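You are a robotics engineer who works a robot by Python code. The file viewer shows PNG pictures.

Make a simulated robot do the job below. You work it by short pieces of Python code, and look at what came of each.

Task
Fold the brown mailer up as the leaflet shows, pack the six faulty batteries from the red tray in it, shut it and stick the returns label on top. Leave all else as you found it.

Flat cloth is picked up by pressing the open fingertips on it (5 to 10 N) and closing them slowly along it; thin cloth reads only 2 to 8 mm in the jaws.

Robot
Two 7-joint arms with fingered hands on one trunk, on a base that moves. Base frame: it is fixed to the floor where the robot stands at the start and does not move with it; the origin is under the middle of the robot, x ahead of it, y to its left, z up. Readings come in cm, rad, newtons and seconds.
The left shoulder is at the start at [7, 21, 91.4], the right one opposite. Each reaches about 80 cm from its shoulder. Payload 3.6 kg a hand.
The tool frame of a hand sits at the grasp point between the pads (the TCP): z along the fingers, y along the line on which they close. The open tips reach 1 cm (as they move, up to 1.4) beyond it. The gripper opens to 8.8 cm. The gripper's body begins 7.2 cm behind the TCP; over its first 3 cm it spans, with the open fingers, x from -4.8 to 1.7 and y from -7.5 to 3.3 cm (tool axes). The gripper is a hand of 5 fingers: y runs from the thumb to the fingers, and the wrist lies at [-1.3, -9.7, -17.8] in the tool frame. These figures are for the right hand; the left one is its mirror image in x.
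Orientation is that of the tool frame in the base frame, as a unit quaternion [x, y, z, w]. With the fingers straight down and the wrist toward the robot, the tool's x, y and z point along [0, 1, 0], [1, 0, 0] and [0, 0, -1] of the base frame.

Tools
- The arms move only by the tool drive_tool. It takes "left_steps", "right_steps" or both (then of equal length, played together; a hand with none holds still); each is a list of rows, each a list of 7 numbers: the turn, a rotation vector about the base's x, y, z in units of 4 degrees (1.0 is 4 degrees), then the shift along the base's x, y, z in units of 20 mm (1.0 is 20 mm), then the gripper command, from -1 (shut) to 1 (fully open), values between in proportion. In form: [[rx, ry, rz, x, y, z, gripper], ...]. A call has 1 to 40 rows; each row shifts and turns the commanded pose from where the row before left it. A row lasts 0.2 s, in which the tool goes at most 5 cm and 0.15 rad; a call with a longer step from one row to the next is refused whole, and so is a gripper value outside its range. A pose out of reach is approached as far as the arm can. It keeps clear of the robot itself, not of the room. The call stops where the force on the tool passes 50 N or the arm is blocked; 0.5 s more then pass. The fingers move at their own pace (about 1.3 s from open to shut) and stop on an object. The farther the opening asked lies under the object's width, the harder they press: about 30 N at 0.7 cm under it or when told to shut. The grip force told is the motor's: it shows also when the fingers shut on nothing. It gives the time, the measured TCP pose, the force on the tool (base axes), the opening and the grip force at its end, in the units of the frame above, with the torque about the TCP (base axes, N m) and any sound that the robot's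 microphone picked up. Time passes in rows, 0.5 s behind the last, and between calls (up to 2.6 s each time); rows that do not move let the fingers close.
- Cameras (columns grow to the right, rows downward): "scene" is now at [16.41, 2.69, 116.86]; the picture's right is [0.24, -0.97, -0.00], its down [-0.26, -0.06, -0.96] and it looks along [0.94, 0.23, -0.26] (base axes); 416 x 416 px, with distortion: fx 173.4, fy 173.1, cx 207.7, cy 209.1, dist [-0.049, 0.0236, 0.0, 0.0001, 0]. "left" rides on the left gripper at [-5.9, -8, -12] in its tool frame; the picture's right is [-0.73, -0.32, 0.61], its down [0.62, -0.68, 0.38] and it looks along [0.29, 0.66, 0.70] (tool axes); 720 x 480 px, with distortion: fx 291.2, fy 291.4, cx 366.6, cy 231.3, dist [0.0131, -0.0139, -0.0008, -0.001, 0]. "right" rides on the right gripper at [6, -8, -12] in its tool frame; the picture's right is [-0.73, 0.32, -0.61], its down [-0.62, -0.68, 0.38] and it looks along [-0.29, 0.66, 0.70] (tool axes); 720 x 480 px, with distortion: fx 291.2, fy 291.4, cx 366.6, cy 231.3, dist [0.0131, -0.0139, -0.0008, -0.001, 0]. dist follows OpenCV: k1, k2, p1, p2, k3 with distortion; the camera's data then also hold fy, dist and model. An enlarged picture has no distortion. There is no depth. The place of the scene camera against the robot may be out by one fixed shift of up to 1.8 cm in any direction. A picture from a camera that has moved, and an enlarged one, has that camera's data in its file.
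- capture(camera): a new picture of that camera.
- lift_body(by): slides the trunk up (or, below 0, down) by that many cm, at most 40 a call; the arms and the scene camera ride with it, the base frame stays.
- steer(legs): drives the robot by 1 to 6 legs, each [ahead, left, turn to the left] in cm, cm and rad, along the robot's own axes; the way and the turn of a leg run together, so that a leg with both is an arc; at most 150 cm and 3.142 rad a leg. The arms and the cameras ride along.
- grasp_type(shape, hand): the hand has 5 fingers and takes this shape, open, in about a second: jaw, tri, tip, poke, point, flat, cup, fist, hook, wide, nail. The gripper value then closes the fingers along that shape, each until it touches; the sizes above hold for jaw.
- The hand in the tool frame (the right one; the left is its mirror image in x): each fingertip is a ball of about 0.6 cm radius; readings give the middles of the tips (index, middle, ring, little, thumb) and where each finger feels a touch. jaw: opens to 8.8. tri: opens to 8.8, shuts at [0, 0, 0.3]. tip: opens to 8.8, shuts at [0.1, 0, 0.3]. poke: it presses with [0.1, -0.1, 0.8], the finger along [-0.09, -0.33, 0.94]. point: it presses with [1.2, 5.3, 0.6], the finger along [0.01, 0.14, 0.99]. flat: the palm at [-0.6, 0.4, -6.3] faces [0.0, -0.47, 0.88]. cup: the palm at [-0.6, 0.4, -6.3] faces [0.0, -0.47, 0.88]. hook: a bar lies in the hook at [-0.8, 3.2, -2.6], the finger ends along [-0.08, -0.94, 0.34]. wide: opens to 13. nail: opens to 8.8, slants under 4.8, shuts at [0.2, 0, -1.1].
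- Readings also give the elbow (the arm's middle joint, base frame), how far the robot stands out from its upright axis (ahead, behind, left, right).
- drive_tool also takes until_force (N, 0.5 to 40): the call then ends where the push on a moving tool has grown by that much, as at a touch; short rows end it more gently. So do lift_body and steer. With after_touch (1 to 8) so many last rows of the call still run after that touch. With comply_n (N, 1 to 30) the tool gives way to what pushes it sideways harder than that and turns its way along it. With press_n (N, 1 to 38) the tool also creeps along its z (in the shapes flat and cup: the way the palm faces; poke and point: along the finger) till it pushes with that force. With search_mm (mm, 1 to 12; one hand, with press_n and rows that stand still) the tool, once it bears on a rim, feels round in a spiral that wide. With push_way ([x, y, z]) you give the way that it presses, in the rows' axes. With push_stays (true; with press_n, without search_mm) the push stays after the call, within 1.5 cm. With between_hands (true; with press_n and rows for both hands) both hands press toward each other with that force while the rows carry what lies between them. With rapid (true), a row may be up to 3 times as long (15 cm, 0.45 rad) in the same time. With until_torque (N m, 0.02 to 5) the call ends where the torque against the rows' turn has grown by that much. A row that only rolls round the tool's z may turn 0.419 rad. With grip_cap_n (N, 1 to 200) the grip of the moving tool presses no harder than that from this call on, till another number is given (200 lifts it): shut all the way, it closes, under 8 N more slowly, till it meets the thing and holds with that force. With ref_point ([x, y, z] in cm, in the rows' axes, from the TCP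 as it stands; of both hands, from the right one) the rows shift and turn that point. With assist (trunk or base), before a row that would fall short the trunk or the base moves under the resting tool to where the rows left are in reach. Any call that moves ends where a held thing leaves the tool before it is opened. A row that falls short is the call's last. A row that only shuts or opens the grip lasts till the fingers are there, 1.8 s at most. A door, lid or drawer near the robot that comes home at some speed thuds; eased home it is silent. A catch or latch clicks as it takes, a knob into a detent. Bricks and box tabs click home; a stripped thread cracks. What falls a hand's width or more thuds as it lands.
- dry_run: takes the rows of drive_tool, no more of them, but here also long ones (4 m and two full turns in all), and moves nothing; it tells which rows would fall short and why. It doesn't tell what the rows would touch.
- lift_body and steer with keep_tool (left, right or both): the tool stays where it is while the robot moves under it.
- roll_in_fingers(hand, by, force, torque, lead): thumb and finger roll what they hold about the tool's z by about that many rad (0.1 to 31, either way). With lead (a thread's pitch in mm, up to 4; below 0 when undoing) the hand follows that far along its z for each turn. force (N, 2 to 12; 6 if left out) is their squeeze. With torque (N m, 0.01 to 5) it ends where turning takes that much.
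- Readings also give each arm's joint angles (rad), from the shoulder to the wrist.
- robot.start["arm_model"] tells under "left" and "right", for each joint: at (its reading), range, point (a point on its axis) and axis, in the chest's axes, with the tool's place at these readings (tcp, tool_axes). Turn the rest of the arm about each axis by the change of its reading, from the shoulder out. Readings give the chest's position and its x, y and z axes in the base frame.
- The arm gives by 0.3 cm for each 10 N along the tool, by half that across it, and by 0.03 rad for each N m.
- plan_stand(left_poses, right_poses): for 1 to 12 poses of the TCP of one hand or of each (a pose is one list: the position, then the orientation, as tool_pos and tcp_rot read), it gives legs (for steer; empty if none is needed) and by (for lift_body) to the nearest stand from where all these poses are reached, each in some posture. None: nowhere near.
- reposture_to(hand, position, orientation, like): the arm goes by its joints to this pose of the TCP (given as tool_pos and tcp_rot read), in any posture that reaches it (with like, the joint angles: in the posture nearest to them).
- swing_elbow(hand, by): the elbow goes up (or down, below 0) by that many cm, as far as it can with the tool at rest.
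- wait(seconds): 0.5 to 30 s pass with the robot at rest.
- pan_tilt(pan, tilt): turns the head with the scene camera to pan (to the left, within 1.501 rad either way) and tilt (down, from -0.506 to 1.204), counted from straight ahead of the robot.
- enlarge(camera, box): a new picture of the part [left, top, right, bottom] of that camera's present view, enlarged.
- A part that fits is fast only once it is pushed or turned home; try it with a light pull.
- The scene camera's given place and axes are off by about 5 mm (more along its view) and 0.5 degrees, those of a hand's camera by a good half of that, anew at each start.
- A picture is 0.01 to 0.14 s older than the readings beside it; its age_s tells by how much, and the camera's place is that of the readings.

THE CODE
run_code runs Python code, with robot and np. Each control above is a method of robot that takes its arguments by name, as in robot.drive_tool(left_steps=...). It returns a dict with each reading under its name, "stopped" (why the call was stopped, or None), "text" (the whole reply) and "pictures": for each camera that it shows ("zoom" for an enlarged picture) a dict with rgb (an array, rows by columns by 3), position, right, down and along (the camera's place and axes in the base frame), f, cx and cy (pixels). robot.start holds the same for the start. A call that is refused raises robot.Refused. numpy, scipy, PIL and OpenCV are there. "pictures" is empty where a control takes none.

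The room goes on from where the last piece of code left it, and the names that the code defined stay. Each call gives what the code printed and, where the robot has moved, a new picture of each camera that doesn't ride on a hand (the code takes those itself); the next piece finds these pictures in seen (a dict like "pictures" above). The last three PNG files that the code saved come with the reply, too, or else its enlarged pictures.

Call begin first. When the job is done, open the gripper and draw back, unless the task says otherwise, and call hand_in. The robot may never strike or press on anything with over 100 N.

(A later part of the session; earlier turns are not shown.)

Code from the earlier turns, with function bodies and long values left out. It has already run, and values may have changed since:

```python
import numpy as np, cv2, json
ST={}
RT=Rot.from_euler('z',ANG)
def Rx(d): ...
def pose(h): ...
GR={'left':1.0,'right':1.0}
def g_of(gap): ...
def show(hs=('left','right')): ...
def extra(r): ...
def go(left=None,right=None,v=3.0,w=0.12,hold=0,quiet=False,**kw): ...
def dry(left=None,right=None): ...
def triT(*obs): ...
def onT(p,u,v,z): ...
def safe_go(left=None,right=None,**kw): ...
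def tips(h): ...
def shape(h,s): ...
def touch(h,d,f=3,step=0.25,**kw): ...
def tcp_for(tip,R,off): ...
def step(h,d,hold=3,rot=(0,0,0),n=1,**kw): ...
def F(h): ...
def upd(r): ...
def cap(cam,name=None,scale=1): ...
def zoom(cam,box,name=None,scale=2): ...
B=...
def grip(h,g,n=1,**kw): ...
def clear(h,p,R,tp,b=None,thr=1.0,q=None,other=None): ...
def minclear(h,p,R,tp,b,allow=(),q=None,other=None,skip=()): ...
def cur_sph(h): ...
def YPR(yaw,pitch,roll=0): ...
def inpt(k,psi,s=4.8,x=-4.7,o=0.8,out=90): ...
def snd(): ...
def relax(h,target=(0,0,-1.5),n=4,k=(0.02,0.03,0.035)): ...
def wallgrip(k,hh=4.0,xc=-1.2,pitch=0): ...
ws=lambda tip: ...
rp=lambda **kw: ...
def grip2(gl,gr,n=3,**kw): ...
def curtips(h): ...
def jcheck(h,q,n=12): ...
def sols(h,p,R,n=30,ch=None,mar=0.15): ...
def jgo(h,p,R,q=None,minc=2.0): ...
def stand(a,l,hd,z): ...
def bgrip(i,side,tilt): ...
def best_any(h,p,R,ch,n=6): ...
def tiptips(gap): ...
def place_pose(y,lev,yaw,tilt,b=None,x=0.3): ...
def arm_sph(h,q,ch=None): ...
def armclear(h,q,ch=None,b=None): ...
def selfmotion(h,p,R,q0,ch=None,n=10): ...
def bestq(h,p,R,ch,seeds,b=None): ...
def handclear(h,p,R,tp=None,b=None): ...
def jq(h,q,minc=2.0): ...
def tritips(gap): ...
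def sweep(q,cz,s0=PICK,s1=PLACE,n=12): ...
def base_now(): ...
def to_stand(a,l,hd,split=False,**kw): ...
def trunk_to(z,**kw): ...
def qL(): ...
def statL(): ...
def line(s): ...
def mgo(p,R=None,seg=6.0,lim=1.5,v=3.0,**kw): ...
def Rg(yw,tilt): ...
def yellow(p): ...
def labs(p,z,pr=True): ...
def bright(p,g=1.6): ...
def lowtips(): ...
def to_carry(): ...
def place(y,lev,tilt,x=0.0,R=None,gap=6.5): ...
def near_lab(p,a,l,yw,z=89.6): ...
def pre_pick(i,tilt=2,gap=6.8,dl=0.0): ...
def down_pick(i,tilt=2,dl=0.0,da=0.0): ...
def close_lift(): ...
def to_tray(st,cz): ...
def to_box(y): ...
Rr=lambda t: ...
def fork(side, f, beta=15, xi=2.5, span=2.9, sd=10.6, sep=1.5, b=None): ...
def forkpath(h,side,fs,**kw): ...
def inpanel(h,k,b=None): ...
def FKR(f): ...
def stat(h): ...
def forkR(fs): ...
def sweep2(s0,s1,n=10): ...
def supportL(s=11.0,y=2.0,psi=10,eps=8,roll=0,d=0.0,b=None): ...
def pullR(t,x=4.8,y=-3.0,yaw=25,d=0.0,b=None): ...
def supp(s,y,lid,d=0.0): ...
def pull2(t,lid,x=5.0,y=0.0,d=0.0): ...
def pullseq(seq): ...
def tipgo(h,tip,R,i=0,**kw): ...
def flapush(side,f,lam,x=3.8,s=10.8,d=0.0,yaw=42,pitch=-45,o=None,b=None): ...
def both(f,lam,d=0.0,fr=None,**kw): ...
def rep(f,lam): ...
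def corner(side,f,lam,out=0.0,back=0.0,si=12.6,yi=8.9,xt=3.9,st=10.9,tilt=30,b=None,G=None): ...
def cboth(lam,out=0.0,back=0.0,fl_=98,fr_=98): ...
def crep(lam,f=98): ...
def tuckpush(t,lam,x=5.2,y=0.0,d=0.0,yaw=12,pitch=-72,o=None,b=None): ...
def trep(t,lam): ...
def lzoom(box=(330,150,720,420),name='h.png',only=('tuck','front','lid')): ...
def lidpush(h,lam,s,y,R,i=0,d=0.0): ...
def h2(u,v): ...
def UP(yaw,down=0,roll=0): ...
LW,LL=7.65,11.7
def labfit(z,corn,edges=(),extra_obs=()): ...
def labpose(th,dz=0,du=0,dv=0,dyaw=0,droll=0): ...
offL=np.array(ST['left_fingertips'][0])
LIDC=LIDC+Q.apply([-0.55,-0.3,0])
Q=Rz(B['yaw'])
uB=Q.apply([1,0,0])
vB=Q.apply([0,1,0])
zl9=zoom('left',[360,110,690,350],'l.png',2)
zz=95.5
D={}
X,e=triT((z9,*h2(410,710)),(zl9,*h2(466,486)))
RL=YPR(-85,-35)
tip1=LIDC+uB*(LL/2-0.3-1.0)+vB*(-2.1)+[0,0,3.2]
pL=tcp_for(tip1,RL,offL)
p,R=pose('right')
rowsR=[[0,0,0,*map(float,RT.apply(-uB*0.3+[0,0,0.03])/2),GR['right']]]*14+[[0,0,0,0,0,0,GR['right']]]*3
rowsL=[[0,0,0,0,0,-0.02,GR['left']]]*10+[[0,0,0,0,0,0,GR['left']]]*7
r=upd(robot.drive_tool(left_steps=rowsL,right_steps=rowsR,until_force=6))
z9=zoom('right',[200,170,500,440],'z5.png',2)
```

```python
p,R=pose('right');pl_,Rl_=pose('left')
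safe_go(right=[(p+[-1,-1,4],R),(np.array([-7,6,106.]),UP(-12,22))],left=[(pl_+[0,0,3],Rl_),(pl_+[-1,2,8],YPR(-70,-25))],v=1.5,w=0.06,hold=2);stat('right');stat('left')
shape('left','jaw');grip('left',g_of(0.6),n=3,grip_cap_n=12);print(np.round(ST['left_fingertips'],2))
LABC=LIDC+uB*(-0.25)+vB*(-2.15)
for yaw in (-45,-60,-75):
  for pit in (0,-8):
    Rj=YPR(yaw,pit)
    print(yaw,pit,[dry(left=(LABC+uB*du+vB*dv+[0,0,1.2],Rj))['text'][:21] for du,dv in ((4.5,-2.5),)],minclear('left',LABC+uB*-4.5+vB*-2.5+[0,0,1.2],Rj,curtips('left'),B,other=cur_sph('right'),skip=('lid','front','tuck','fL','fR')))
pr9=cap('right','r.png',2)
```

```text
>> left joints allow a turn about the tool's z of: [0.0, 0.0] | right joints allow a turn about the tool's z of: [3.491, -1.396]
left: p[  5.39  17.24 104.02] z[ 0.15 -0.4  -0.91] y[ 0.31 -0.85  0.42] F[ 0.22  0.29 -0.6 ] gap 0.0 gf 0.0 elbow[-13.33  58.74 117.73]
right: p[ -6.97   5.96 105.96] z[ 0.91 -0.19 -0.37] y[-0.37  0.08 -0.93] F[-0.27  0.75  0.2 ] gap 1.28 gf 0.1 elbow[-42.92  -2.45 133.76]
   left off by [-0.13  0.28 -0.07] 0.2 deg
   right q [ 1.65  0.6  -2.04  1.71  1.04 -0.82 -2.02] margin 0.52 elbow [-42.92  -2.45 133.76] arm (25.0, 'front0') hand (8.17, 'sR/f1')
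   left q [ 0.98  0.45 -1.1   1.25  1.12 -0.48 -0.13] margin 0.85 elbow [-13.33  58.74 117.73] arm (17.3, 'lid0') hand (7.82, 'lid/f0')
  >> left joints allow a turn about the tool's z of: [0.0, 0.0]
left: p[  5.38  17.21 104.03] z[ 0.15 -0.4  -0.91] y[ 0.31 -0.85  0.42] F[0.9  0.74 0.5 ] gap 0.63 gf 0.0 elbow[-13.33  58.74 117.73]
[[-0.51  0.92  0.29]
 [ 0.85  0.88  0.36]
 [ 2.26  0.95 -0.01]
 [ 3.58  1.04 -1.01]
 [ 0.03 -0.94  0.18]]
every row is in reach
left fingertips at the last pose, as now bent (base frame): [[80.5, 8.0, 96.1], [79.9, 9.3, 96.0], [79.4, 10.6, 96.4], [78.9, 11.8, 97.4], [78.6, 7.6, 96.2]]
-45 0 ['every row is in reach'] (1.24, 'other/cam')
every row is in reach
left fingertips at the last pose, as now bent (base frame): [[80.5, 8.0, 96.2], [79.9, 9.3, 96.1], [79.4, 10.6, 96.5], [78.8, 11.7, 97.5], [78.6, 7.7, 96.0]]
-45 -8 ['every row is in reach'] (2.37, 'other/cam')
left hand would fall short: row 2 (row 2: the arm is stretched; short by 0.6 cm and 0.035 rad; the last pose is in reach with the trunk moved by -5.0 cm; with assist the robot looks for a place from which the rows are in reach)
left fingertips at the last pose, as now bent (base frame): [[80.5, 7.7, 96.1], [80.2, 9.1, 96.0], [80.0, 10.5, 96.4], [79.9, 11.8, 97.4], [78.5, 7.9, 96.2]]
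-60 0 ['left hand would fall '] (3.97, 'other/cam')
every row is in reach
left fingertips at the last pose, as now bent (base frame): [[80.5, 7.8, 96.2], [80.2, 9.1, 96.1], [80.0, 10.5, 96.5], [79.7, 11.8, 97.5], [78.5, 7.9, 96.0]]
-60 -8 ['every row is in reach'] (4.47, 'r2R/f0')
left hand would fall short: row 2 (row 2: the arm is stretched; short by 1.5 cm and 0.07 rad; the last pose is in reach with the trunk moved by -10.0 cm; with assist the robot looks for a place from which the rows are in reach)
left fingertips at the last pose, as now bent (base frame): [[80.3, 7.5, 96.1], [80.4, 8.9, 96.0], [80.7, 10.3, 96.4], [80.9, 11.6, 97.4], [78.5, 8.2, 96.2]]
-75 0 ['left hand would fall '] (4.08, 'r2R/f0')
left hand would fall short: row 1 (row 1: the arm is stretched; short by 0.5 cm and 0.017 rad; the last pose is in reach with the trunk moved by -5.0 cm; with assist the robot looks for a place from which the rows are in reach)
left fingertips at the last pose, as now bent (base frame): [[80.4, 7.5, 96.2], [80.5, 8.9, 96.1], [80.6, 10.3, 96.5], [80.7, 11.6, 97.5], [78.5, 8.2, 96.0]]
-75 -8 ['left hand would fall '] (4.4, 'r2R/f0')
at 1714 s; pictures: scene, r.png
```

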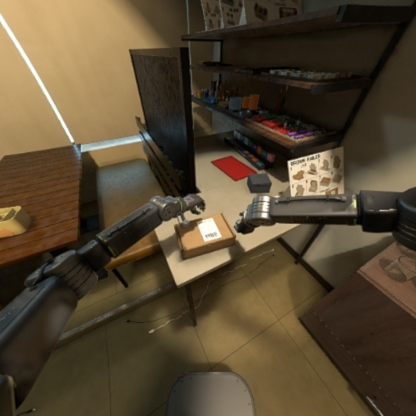

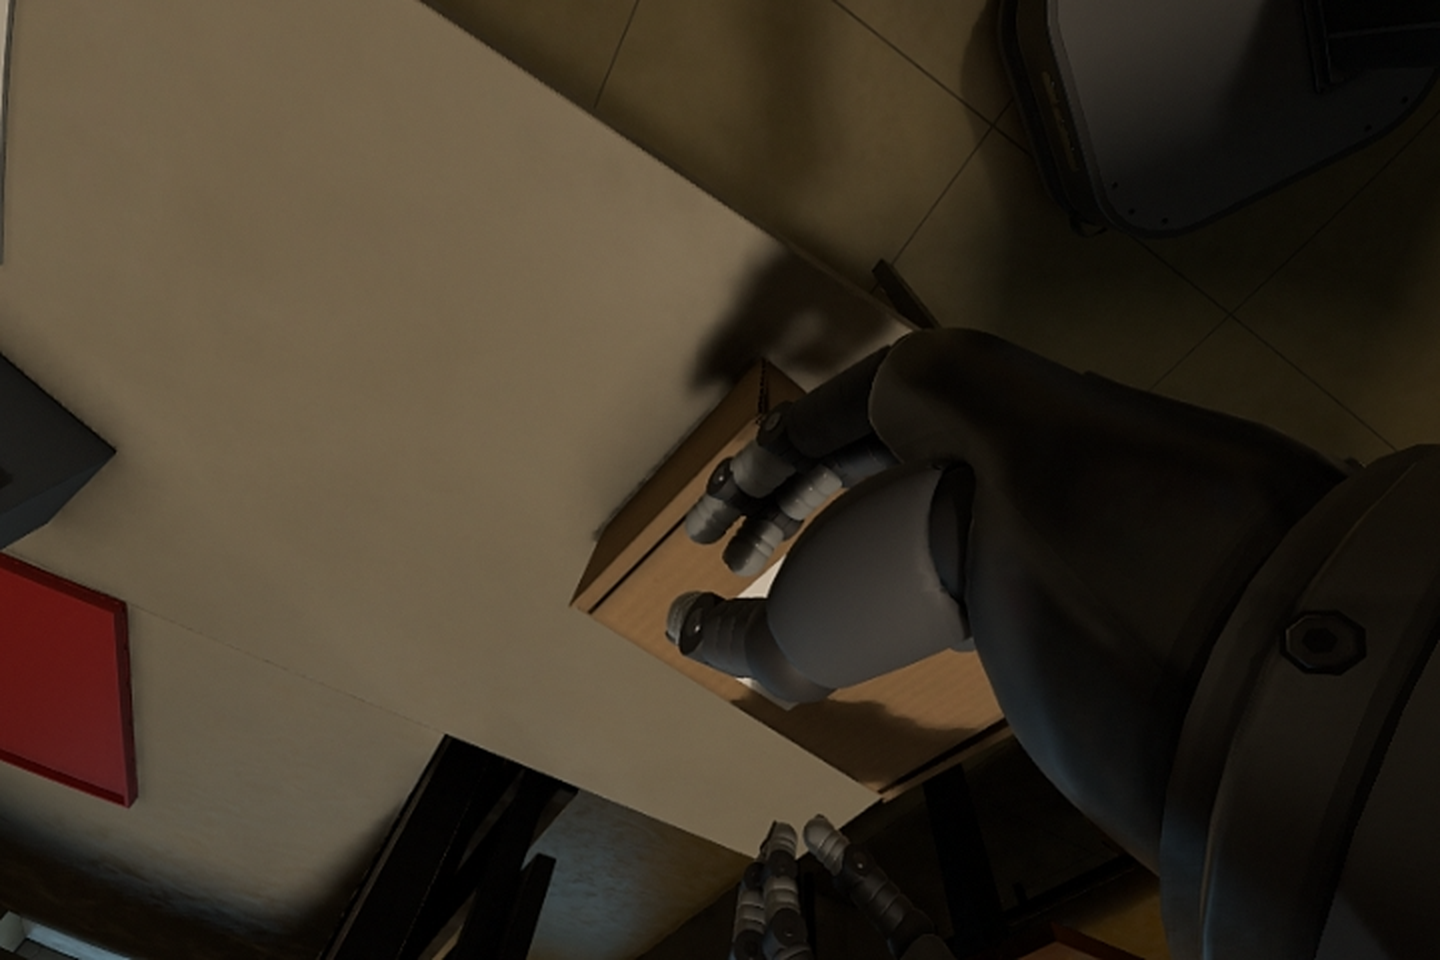

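```python
safe_go(right=(np.array([-6,-9,108.]),UP(-35,5)),v=2,w=0.08,hold=1);stat('right')
Rj=YPR(-45,-3)
safe_go(left=(LABC+[0,0,3.0],Rj),v=1.5,w=0.08,hold=3);stat('left');print('F0',F('left'))
r=touch('left',[0,0,-3.0],f=5,step=0.1)
r=step('left',[0,0,0],hold=6);print('F',F('left'),'tips z',tips('left')[:,2]);snd()
zb=zoom('scene',[165,190,245,270],'zb.png',2);cap('left','l.png',2);
```

```text
>> right joints allow a turn about the tool's z of: [5.236, -1.222]
right: p[ -5.84  -8.79 107.93] z[ 0.81 -0.58 -0.09] y[-0.07  0.05 -1.  ] F[ 0.49  1.02 -0.4 ] gap 1.28 gf 0.1 elbow[-45.49  -3.84 131.33]
   right q [ 1.55  0.68 -1.98  1.5   0.63 -0.84 -1.65] margin 0.57 elbow [-45.49  -3.84 131.33] arm (23.2, 'front0') hand (9, '')
  >> left joints allow a turn about the tool's z of: [1.047, -1.222]
left: p[ 1.74 15.43 97.99] z[ 0.04 -0.04 -1.  ] y[ 0.71 -0.7   0.05] F[ 0.89 -0.43  0.  ] gap 0.63 gf 0.0 elbow[-16.12  51.1  116.62]
   left q [ 0.96  0.18 -1.08  1.14  0.5  -0.99  0.6 ] margin 0.42 elbow [-16.12  51.1  116.62] arm (15.7, 'front0') hand (1.74, 'lid/f1')
F0 [-0.02  0.21 -0.3 ]
  >> left joints allow a turn about the tool's z of: [0.873, -1.047] | stopped in row 24 (left hand): the force on the tool changed by as much as was asked; the commanded pose now lies on the row's line, as far along as the tool got | left_touch: [-, -, -, -, [-0.29, -1.26, 1.1]]
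left: p[ 1.77 15.44 96.34] z[ 0.04 -0.04 -1.  ] y[ 0.71 -0.7   0.05] F[0.43 0.58 1.9 ] gap 0.37 gf 0.1 elbow[-16.64  50.74 115.89]
F [0.17 0.19 0.97] tips z [96.   95.93 96.31 97.32 96.  ]
at 1728 s; pictures: scene, zb.png, l.png
```

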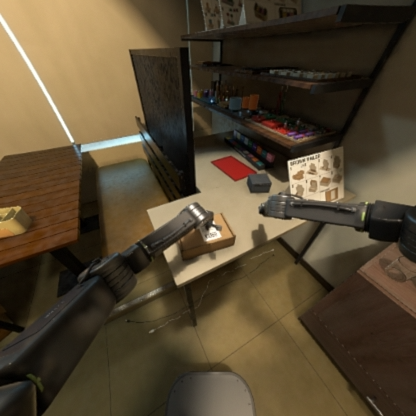

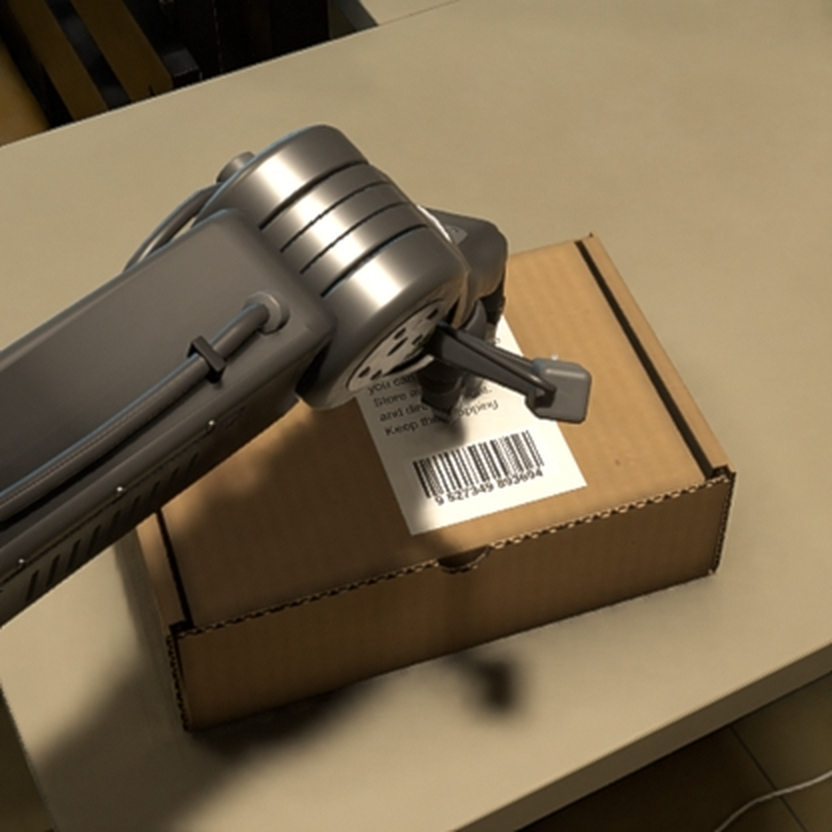

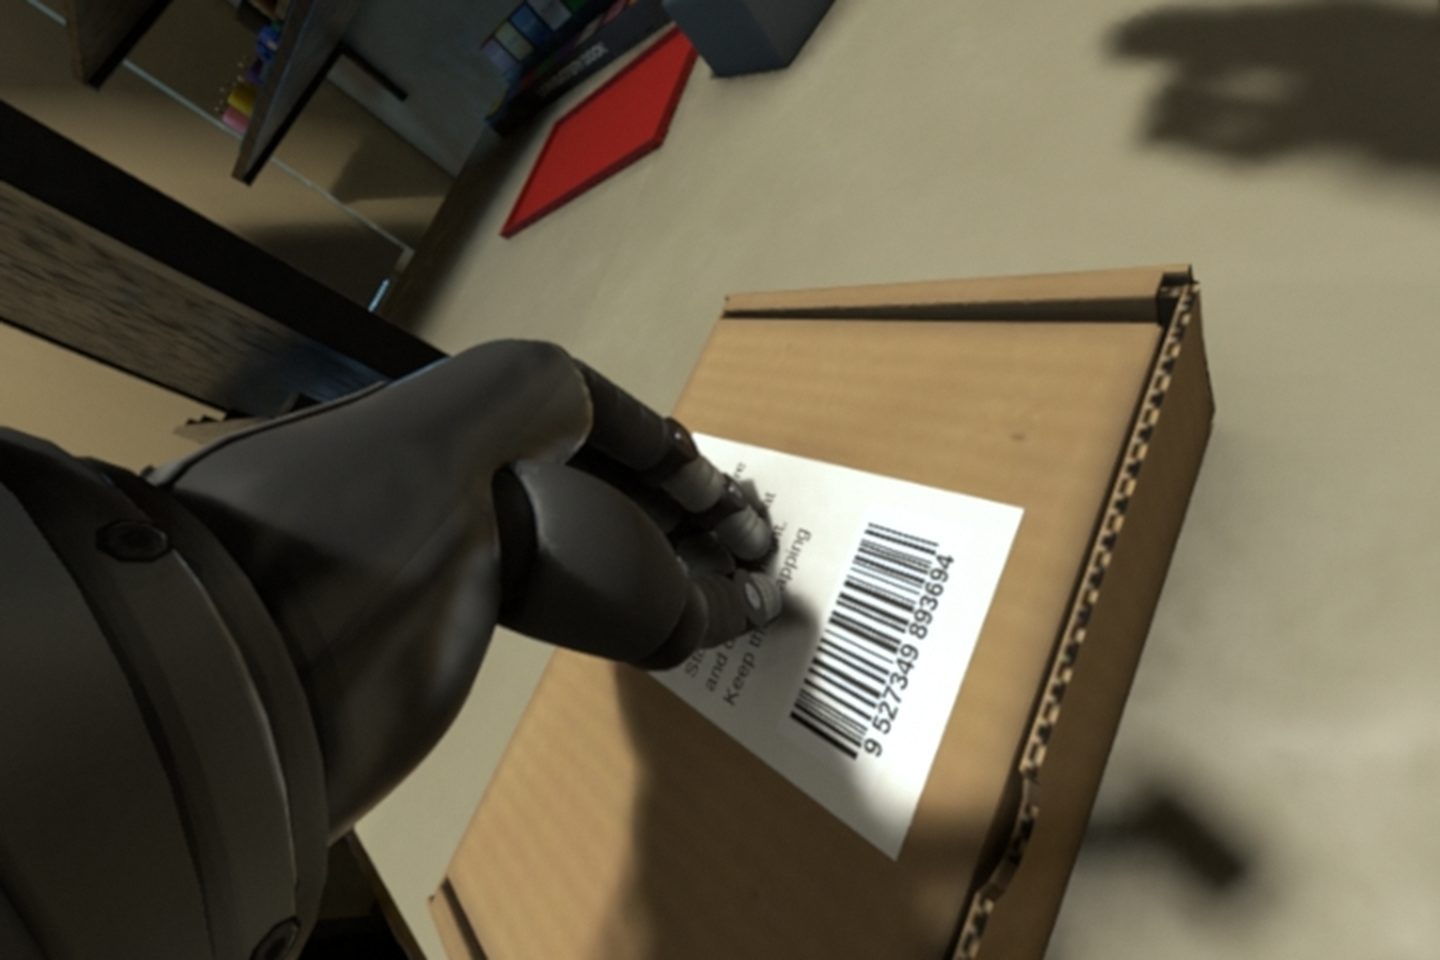

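```python
def pressdown(fmax=8,maxd=0.8,st=0.1):
    z0=pose('left')[0][2];log=[]
    for i in range(int(maxd/st)+4):
        rows=[[0,0,0,0,0,-st/2,GR['left']]]+[[0,0,0,0,0,0,GR['left']]]*4
        r=upd(robot.drive_tool(left_steps=rows));snd()
        f=F('left');z=pose('left')[0][2];log.append((round(z,2),round(float(f[2]),1),round(float(tips('left')[[0,1,4],2].min()),2)))
        if f[2]>fmax or z0-z>maxd or r['stopped']: break
    print(log,'F',F('left'));return log
pressdown(8,0.7)
print(ST.get('left_touch'))
zb=zoom('scene',[165,190,245,270],'zb.png',2);cap('left','l.png',2);
```

```text
[(np.float64(96.25), 3.0, 95.94), (np.float64(96.11), 5.9, 95.8), (np.float64(96.13), 7.0, 95.87), (np.float64(96.16), 9.7, 95.89)] F [ 1.83 -0.13  9.66]
[None, [0.89, 0.73, 0.96], None, None, [-0.31, -1.19, 0.99]]
at 1732 s; pictures: scene, zb.png, l.png
```

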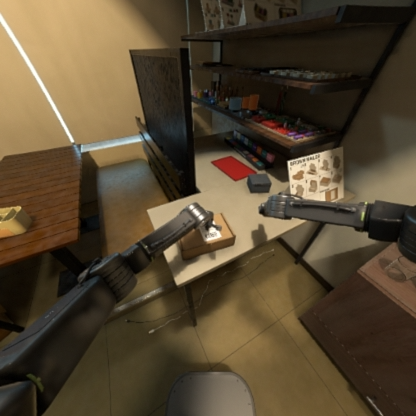

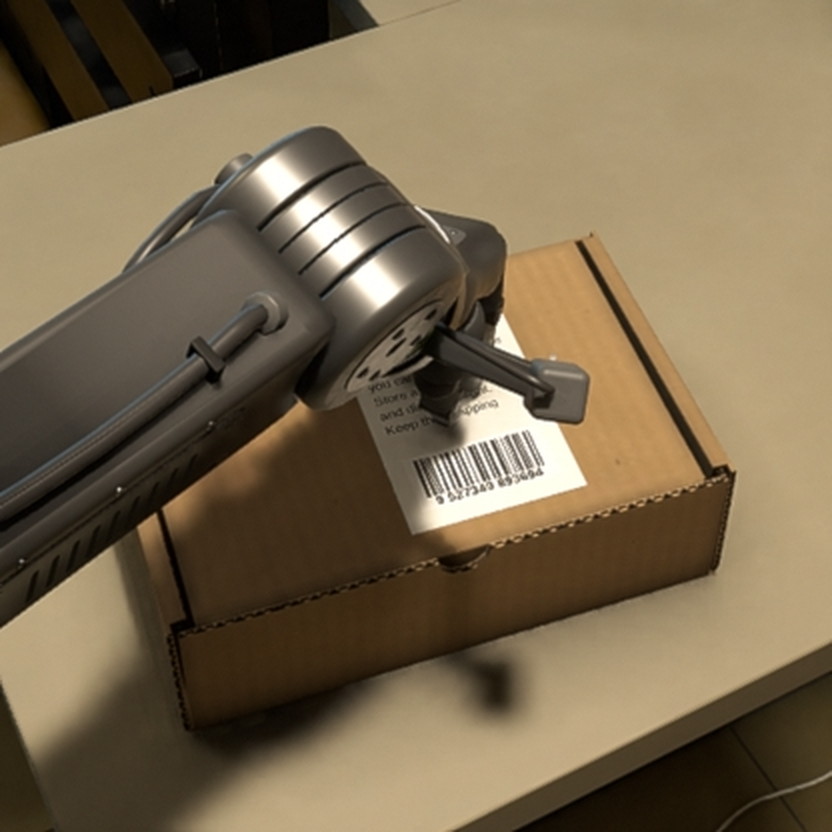

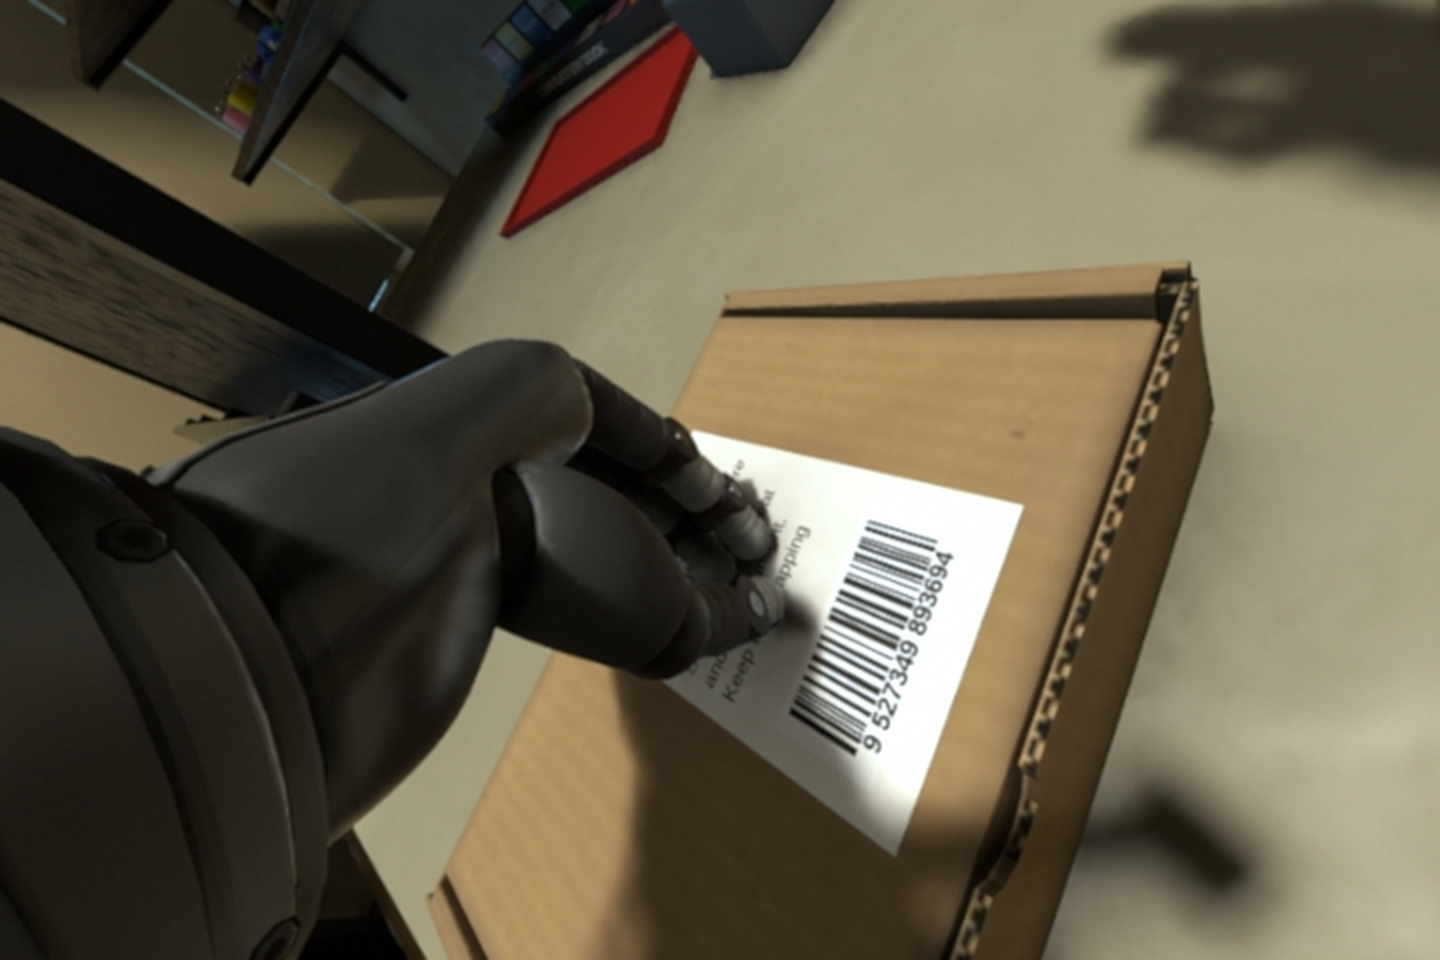

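```python
r=step('left',[0,0,0],hold=6)
zt=96.35
for du,dv in ((-4.0,2.0),(-4.0,-2.0),(0,-2.2),(4.0,-2.0),(4.0,2.0),(0,2.2)):
    p,_=pose('left');tg=LABC+uB*du+vB*dv
    go(left=[(np.array([p[0],p[1],zt+1.3]),Rj),(np.array([tg[0],tg[1],zt+1.3]),Rj),(np.array([tg[0],tg[1],zt+0.25]),Rj)],v=0.8,hold=3,quiet=True)
    print((du,dv),pose('left')[0]);pressdown(7,0.9)
    step('left',[0,0,0],hold=4)
p,_=pose('left')
go(left=(p+[0,0,3],Rj),v=0.8,hold=2)
cap('left','l.png',2);zb=zoom('scene',[165,190,245,270],'zb.png',2)
```

```text
(-4.0, 2.0) [-1.85 17.95 96.13]
[(np.float64(96.09), 1.5, 95.72), (np.float64(96.01), 3.7, 95.64), (np.float64(96.0), 5.3, 95.63), (np.float64(95.99), 8.1, 95.62)] F [-0.58  1.03  8.05]
(-4.0, -2.0) [-2.41 13.91 96.37]
[(np.float64(96.27), 0.0, 95.9), (np.float64(96.09), 0.5, 95.72), (np.float64(96.15), 0.4, 95.78), (np.float64(96.13), 1.8, 95.76), (np.float64(96.15), 4.3, 95.78), (np.float64(96.11), 5.8, 95.86), (np.float64(96.12), 8.3, 95.77)] F [-0.54  0.29  8.29]
(0, -2.2) [ 1.54 13.13 96.17]
[(np.float64(96.12), 3.8, 95.78), (np.float64(96.16), 4.4, 95.9), (np.float64(96.13), 7.2, 95.84)] F [-0.66  1.04  7.21]
(4.0, -2.0) [ 5.46 12.71 96.36]
[(np.float64(96.32), 5.4, 96.07), (np.float64(96.31), 7.1, 96.06)] F [0.28 1.01 7.08]
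(4.0, 2.0) [ 6.08 16.79 96.36]
[(np.float64(96.34), 2.3, 96.1), (np.float64(96.27), 4.9, 95.99), (np.float64(96.31), 5.2, 95.9), (np.float64(96.28), 7.1, 96.04)] F [0.71 0.74 7.12]
(0, 2.2) [ 2.12 17.77 96.38]
[(np.float64(96.25), 0.1, 95.84), (np.float64(96.32), 1.8, 96.07), (np.float64(96.34), 4.6, 95.95), (np.float64(96.34), 6.5, 95.95), (np.float64(96.17), 7.7, 95.92)] F [-0.35  0.83  7.68]
  >> left joints allow a turn about the tool's z of: [1.047, -0.698]
left: p[ 1.98 17.64 98.78] z[ 0.04 -0.04 -1.  ] y[ 0.71 -0.71  0.05] F[-0.06 -0.44  0.2 ] gap 0.76 gf 0.0 elbow[-15.55  53.55 116.02]
   left off by [-0.15 -0.08 -0.42] 0.1 deg
at 1788 s; pictures: scene, l.png, zb.png
```

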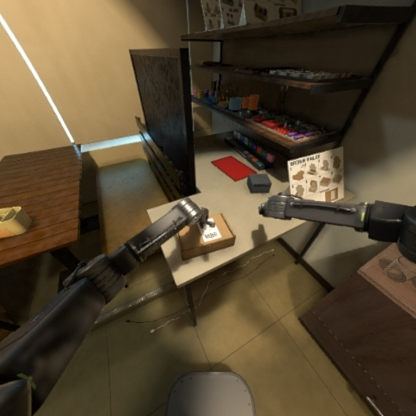

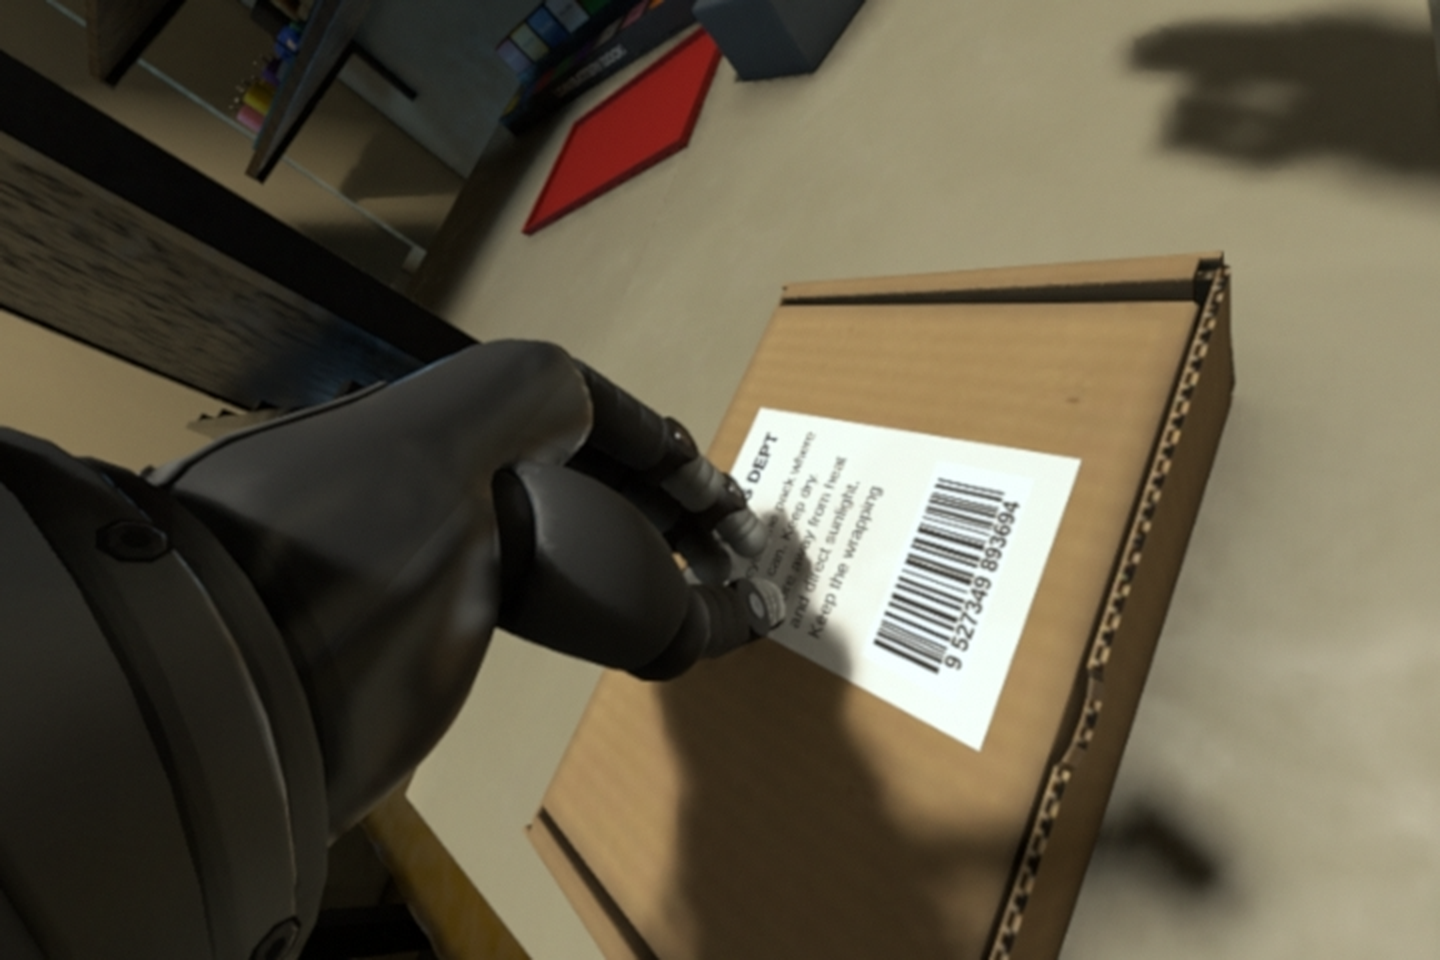

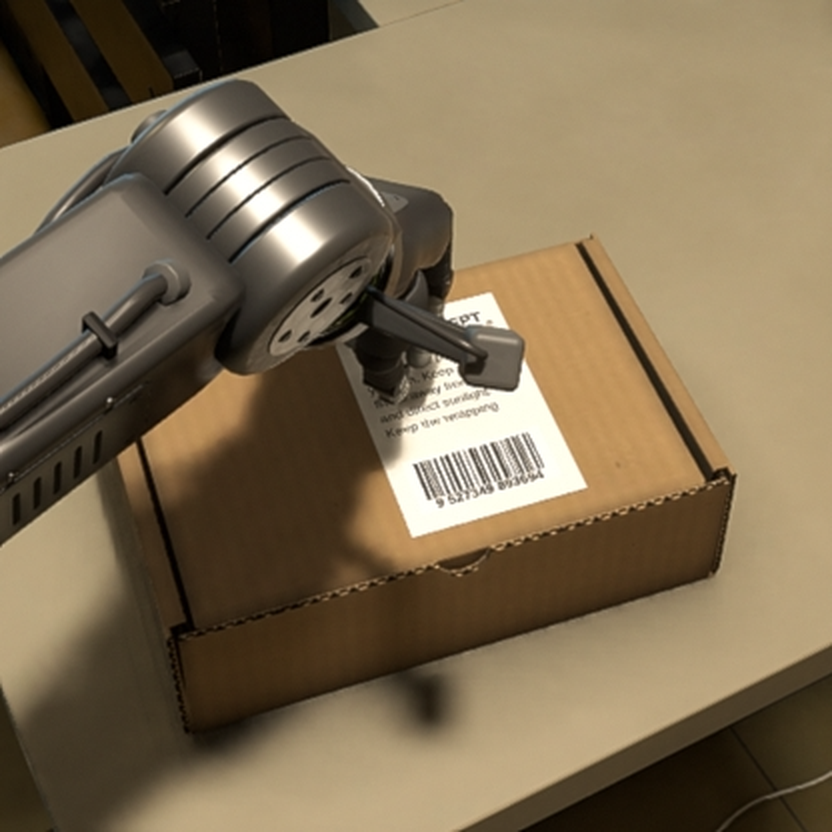

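```python
zA=zoom('scene',[195,222,230,250],'zA.png',2)
tg=LABC+uB*(1.0)+vB*0.8
go(left=[(np.array([tg[0],tg[1],zt+1.5]),Rj),(np.array([tg[0],tg[1],zt+0.2]),Rj)],v=0.8,hold=3,quiet=True)
pressdown(3,0.6)
for i in range(4):
    step('left',-vB*0.4,n=2,hold=3);print(pose('left')[0],F('left'))
p,_=pose('left')
go(left=(p+[0,0,2],Rj),v=0.5,hold=1,quiet=True)
safe_go(left=(np.array([0,29,106.]),YPR(-52,-20)),v=1.5,hold=2)
zB=zoom('scene',[195,222,230,250],'zB.png',2)
cap('left','l.png',2);
```

```text
[(np.float64(96.64), 0.1, 96.4), (np.float64(96.43), -0.3, 96.19), (np.float64(96.24), -0.1, 96.0), (np.float64(96.25), 1.4, 95.91), (np.float64(96.23), 3.4, 95.9)] F [-0.5   0.61  3.37]
[ 3.01 15.73 96.36] [0.05 1.31 3.73]
[ 3.05 15.27 96.19] [0.27 1.67 4.92]
[ 2.92 14.83 96.17] [0.09 1.39 3.92]
[ 2.77 14.41 96.39] [0.59 2.02 5.24]
  >> left joints allow a turn about the tool's z of: [3.316, -0.698]
left: p[  0.05  29.17 106.  ] z[ 0.2  -0.27 -0.94] y[ 0.58 -0.74  0.34] F[-0.56 -0.52  0.7 ] gap 0.75 gf 0.1 elbow[-16.38  70.24 116.07]
at 1805 s; pictures: scene, zA.png, zB.png, l.png
```

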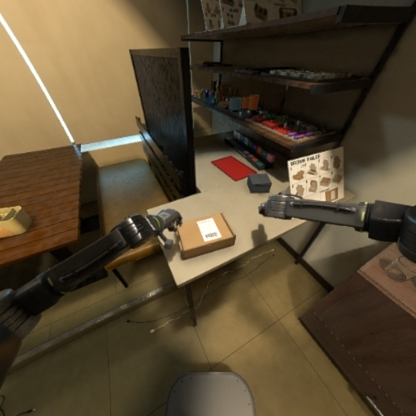

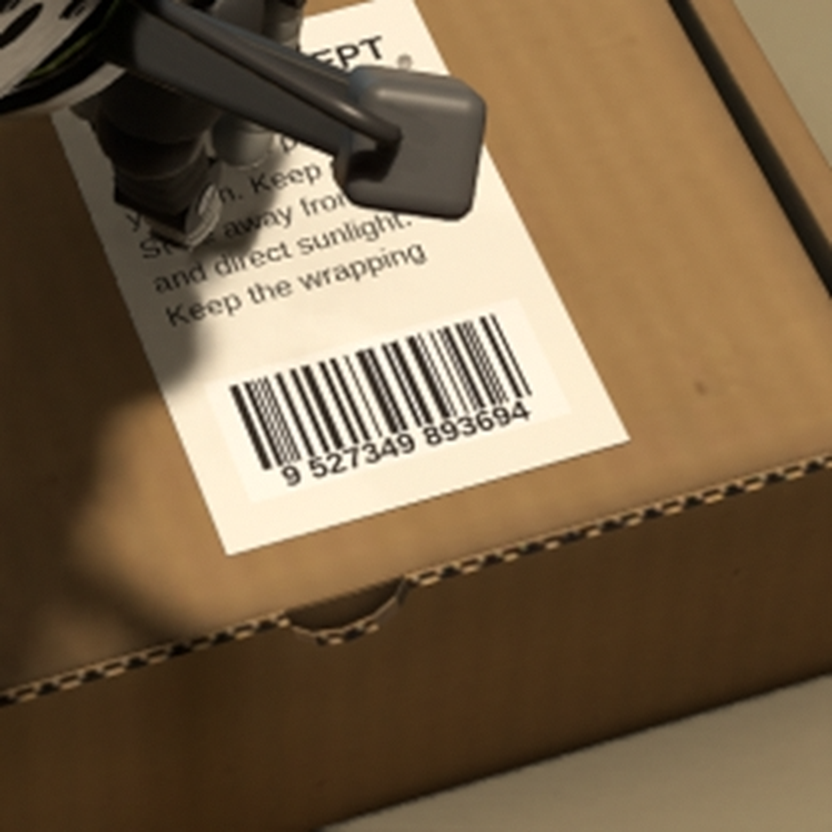

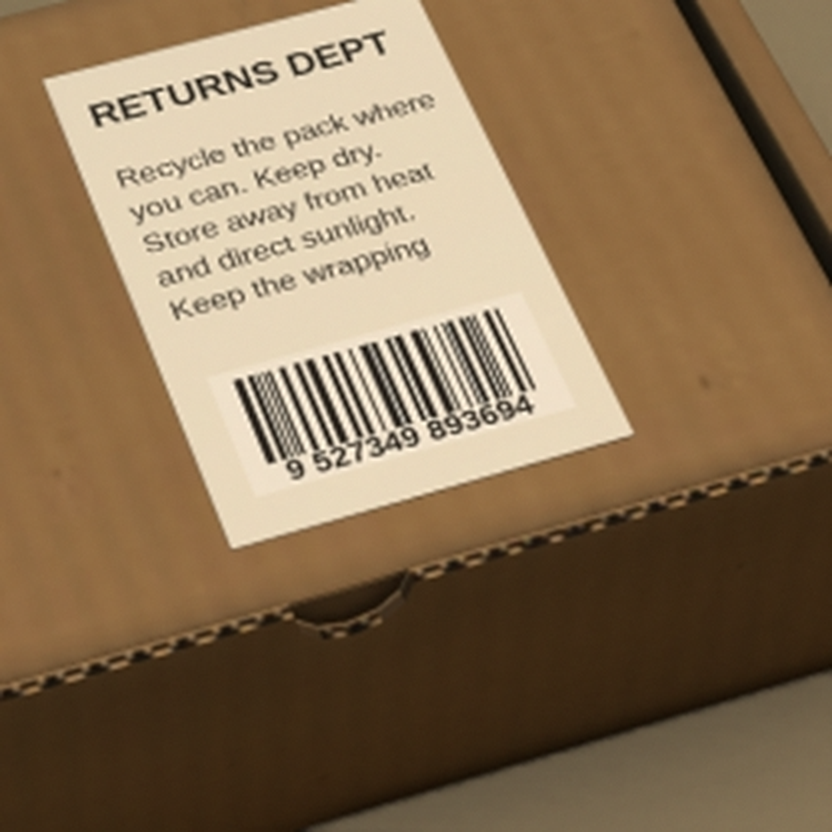

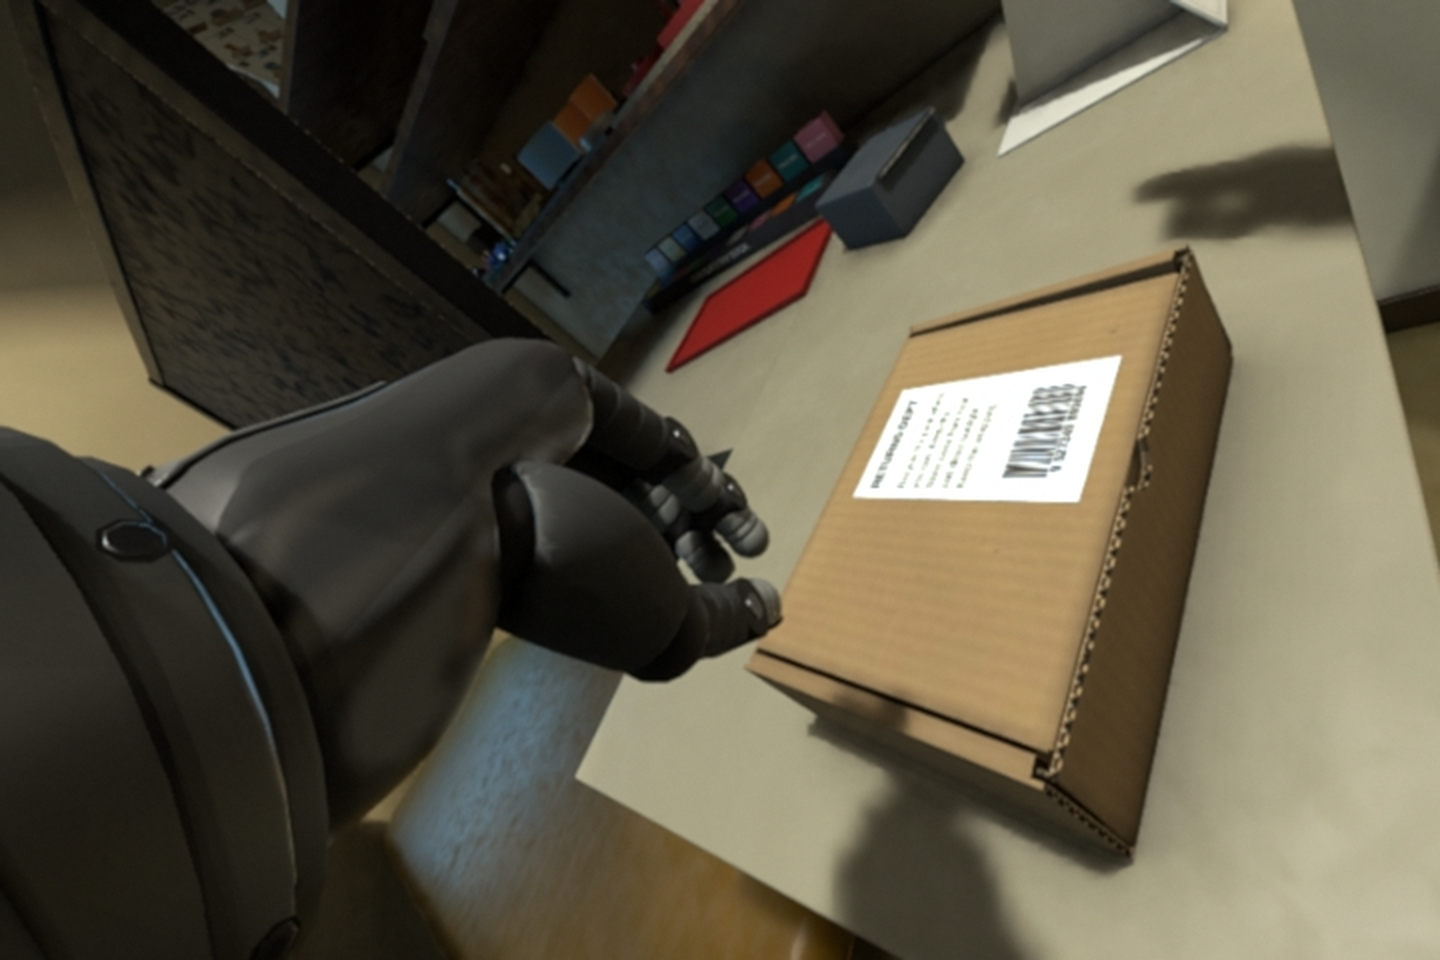

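```python
pl_,Rl_=pose('left');p,R=pose('right')
safe_go(left=(np.array([-10,42,114.]),YPR(-45,-35),1.0),right=(np.array([-12,-10,115.]),UP(-42,-12),1.0),v=2,w=0.08,hold=8,grip_cap_n=200)
stat('left');stat('right')
upd(robot.wait(seconds=10));snd()
zb=zoom('scene',[165,195,245,275],'zb.png',2)
cap('scene','s.png',2)
zt_=zoom('scene',[200,130,350,230],'zt.png',2)
C={}
print(ST['left_finger_gap'],ST['right_finger_gap'])
```

```text
NOT MOVED: left hand would fall short: row 3 (row 3: joint 4 at its end (1 is at the shoulder); short by 3.3 cm and 0.052 rad; the last pose is in reach with the trunk moved by -30.0 cm; with assist the robot looks for a place from which the rows are in reach)
left fingertips at the last pose, as now bent (base frame): [[47.2, 2.9, 114.2], [46.6, 4.1, 114.2], [45.9, 5.4, 114.5], [44.9, 6.3, 115.4], [45.6, 2.7, 113.2]]
right fingertips at the last pose, as now bent (base frame): [[95.3, -16.5, 113.8], [94.6, -15.3, 113.9], [89.4, -16.6, 114.6], [88.4, -16.0, 114.6], [94.4, -16.3, 116.3]]
Traceback (most recent call last):
  File "code228", line 2, in <module>
    safe_go(left=(np.array([-10,42,114.]),YPR(-45,-35),1.0),right=(np.array([-12,-10,115.]),UP(-42,-12),1.0),v=2,w=0.08,hold=8,grip_cap_n=200)
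    ~~~~~~~^^^^^^^^^^^^^^^^^^^^^^^^^^^^^^^^^^^^^^^^^^^^^^^^^^^^^^^^^^^^^^^^^^^^^^^^^^^^^^^^^^^^^^^^^^^^^^^^^^^^^^^^^^^^^^^^^^^^^^^^^^^^^^^^^^^
  File "code19", line 9, in safe_go
    print('NOT MOVED:',r['text']);raise RuntimeError('dry run fails')
                                  ^^^^^^^^^^^^^^^^^^^^^^^^^^^^^^^^^^^
RuntimeError: dry run fails
at 1805 s; pictures: scene
```

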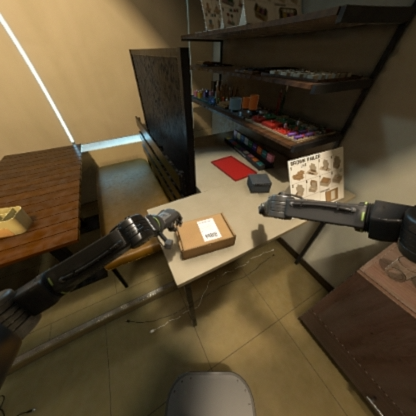

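```python
safe_go(left=(np.array([0,44,112.]),YPR(-35,-35),1.0),right=(np.array([-12,-10,115.]),UP(-42,-12),1.0),v=2,w=0.08,hold=8,grip_cap_n=200)
stat('left');stat('right')
upd(robot.wait(seconds=10));snd()
zb=zoom('scene',[165,195,245,275],'zb.png',2)
cap('scene','s.png',2)
zt_=zoom('scene',[200,130,350,230],'zt.png',2)
print(ST['left_finger_gap'],ST['right_finger_gap'])
```

```text
>> left joints allow a turn about the tool's z of: [0.524, -0.698] | right joints allow a turn about the tool's z of: [1.222, -0.698]
left: p[ -0.17  43.75 112.03] z[ 0.47 -0.33 -0.82] y[ 0.67 -0.47  0.57] F[ 0.19 -0.25  1.  ] gap 8.65 gf 0.0 elbow[-22.57  83.52 122.01]
right: p[-12.12 -10.12 114.99] z[ 0.73 -0.66  0.21] y[ 0.15 -0.14 -0.98] F[ 0.12  0.26 -0.6 ] gap 8.31 gf 0.0 elbow[-51.07  -6.1  131.85]
   left off by [-0.17 -0.25  0.03] 0.4 deg
   left q [ 0.2   1.23 -0.54  2.34 -0.02 -0.82  1.24] margin 0.18 elbow [-22.57  83.52 122.01] arm (33.5, 'front0') hand (9, '')
   right q [ 1.55  0.89 -1.94  1.84  0.2  -1.11 -1.36] margin 0.3 elbow [-51.07  -6.1  131.85] arm (27.7, 'front0') hand (9, '')
8.65 8.31
at 1819 s; pictures: scene, zb.png, s.png, zt.png
```

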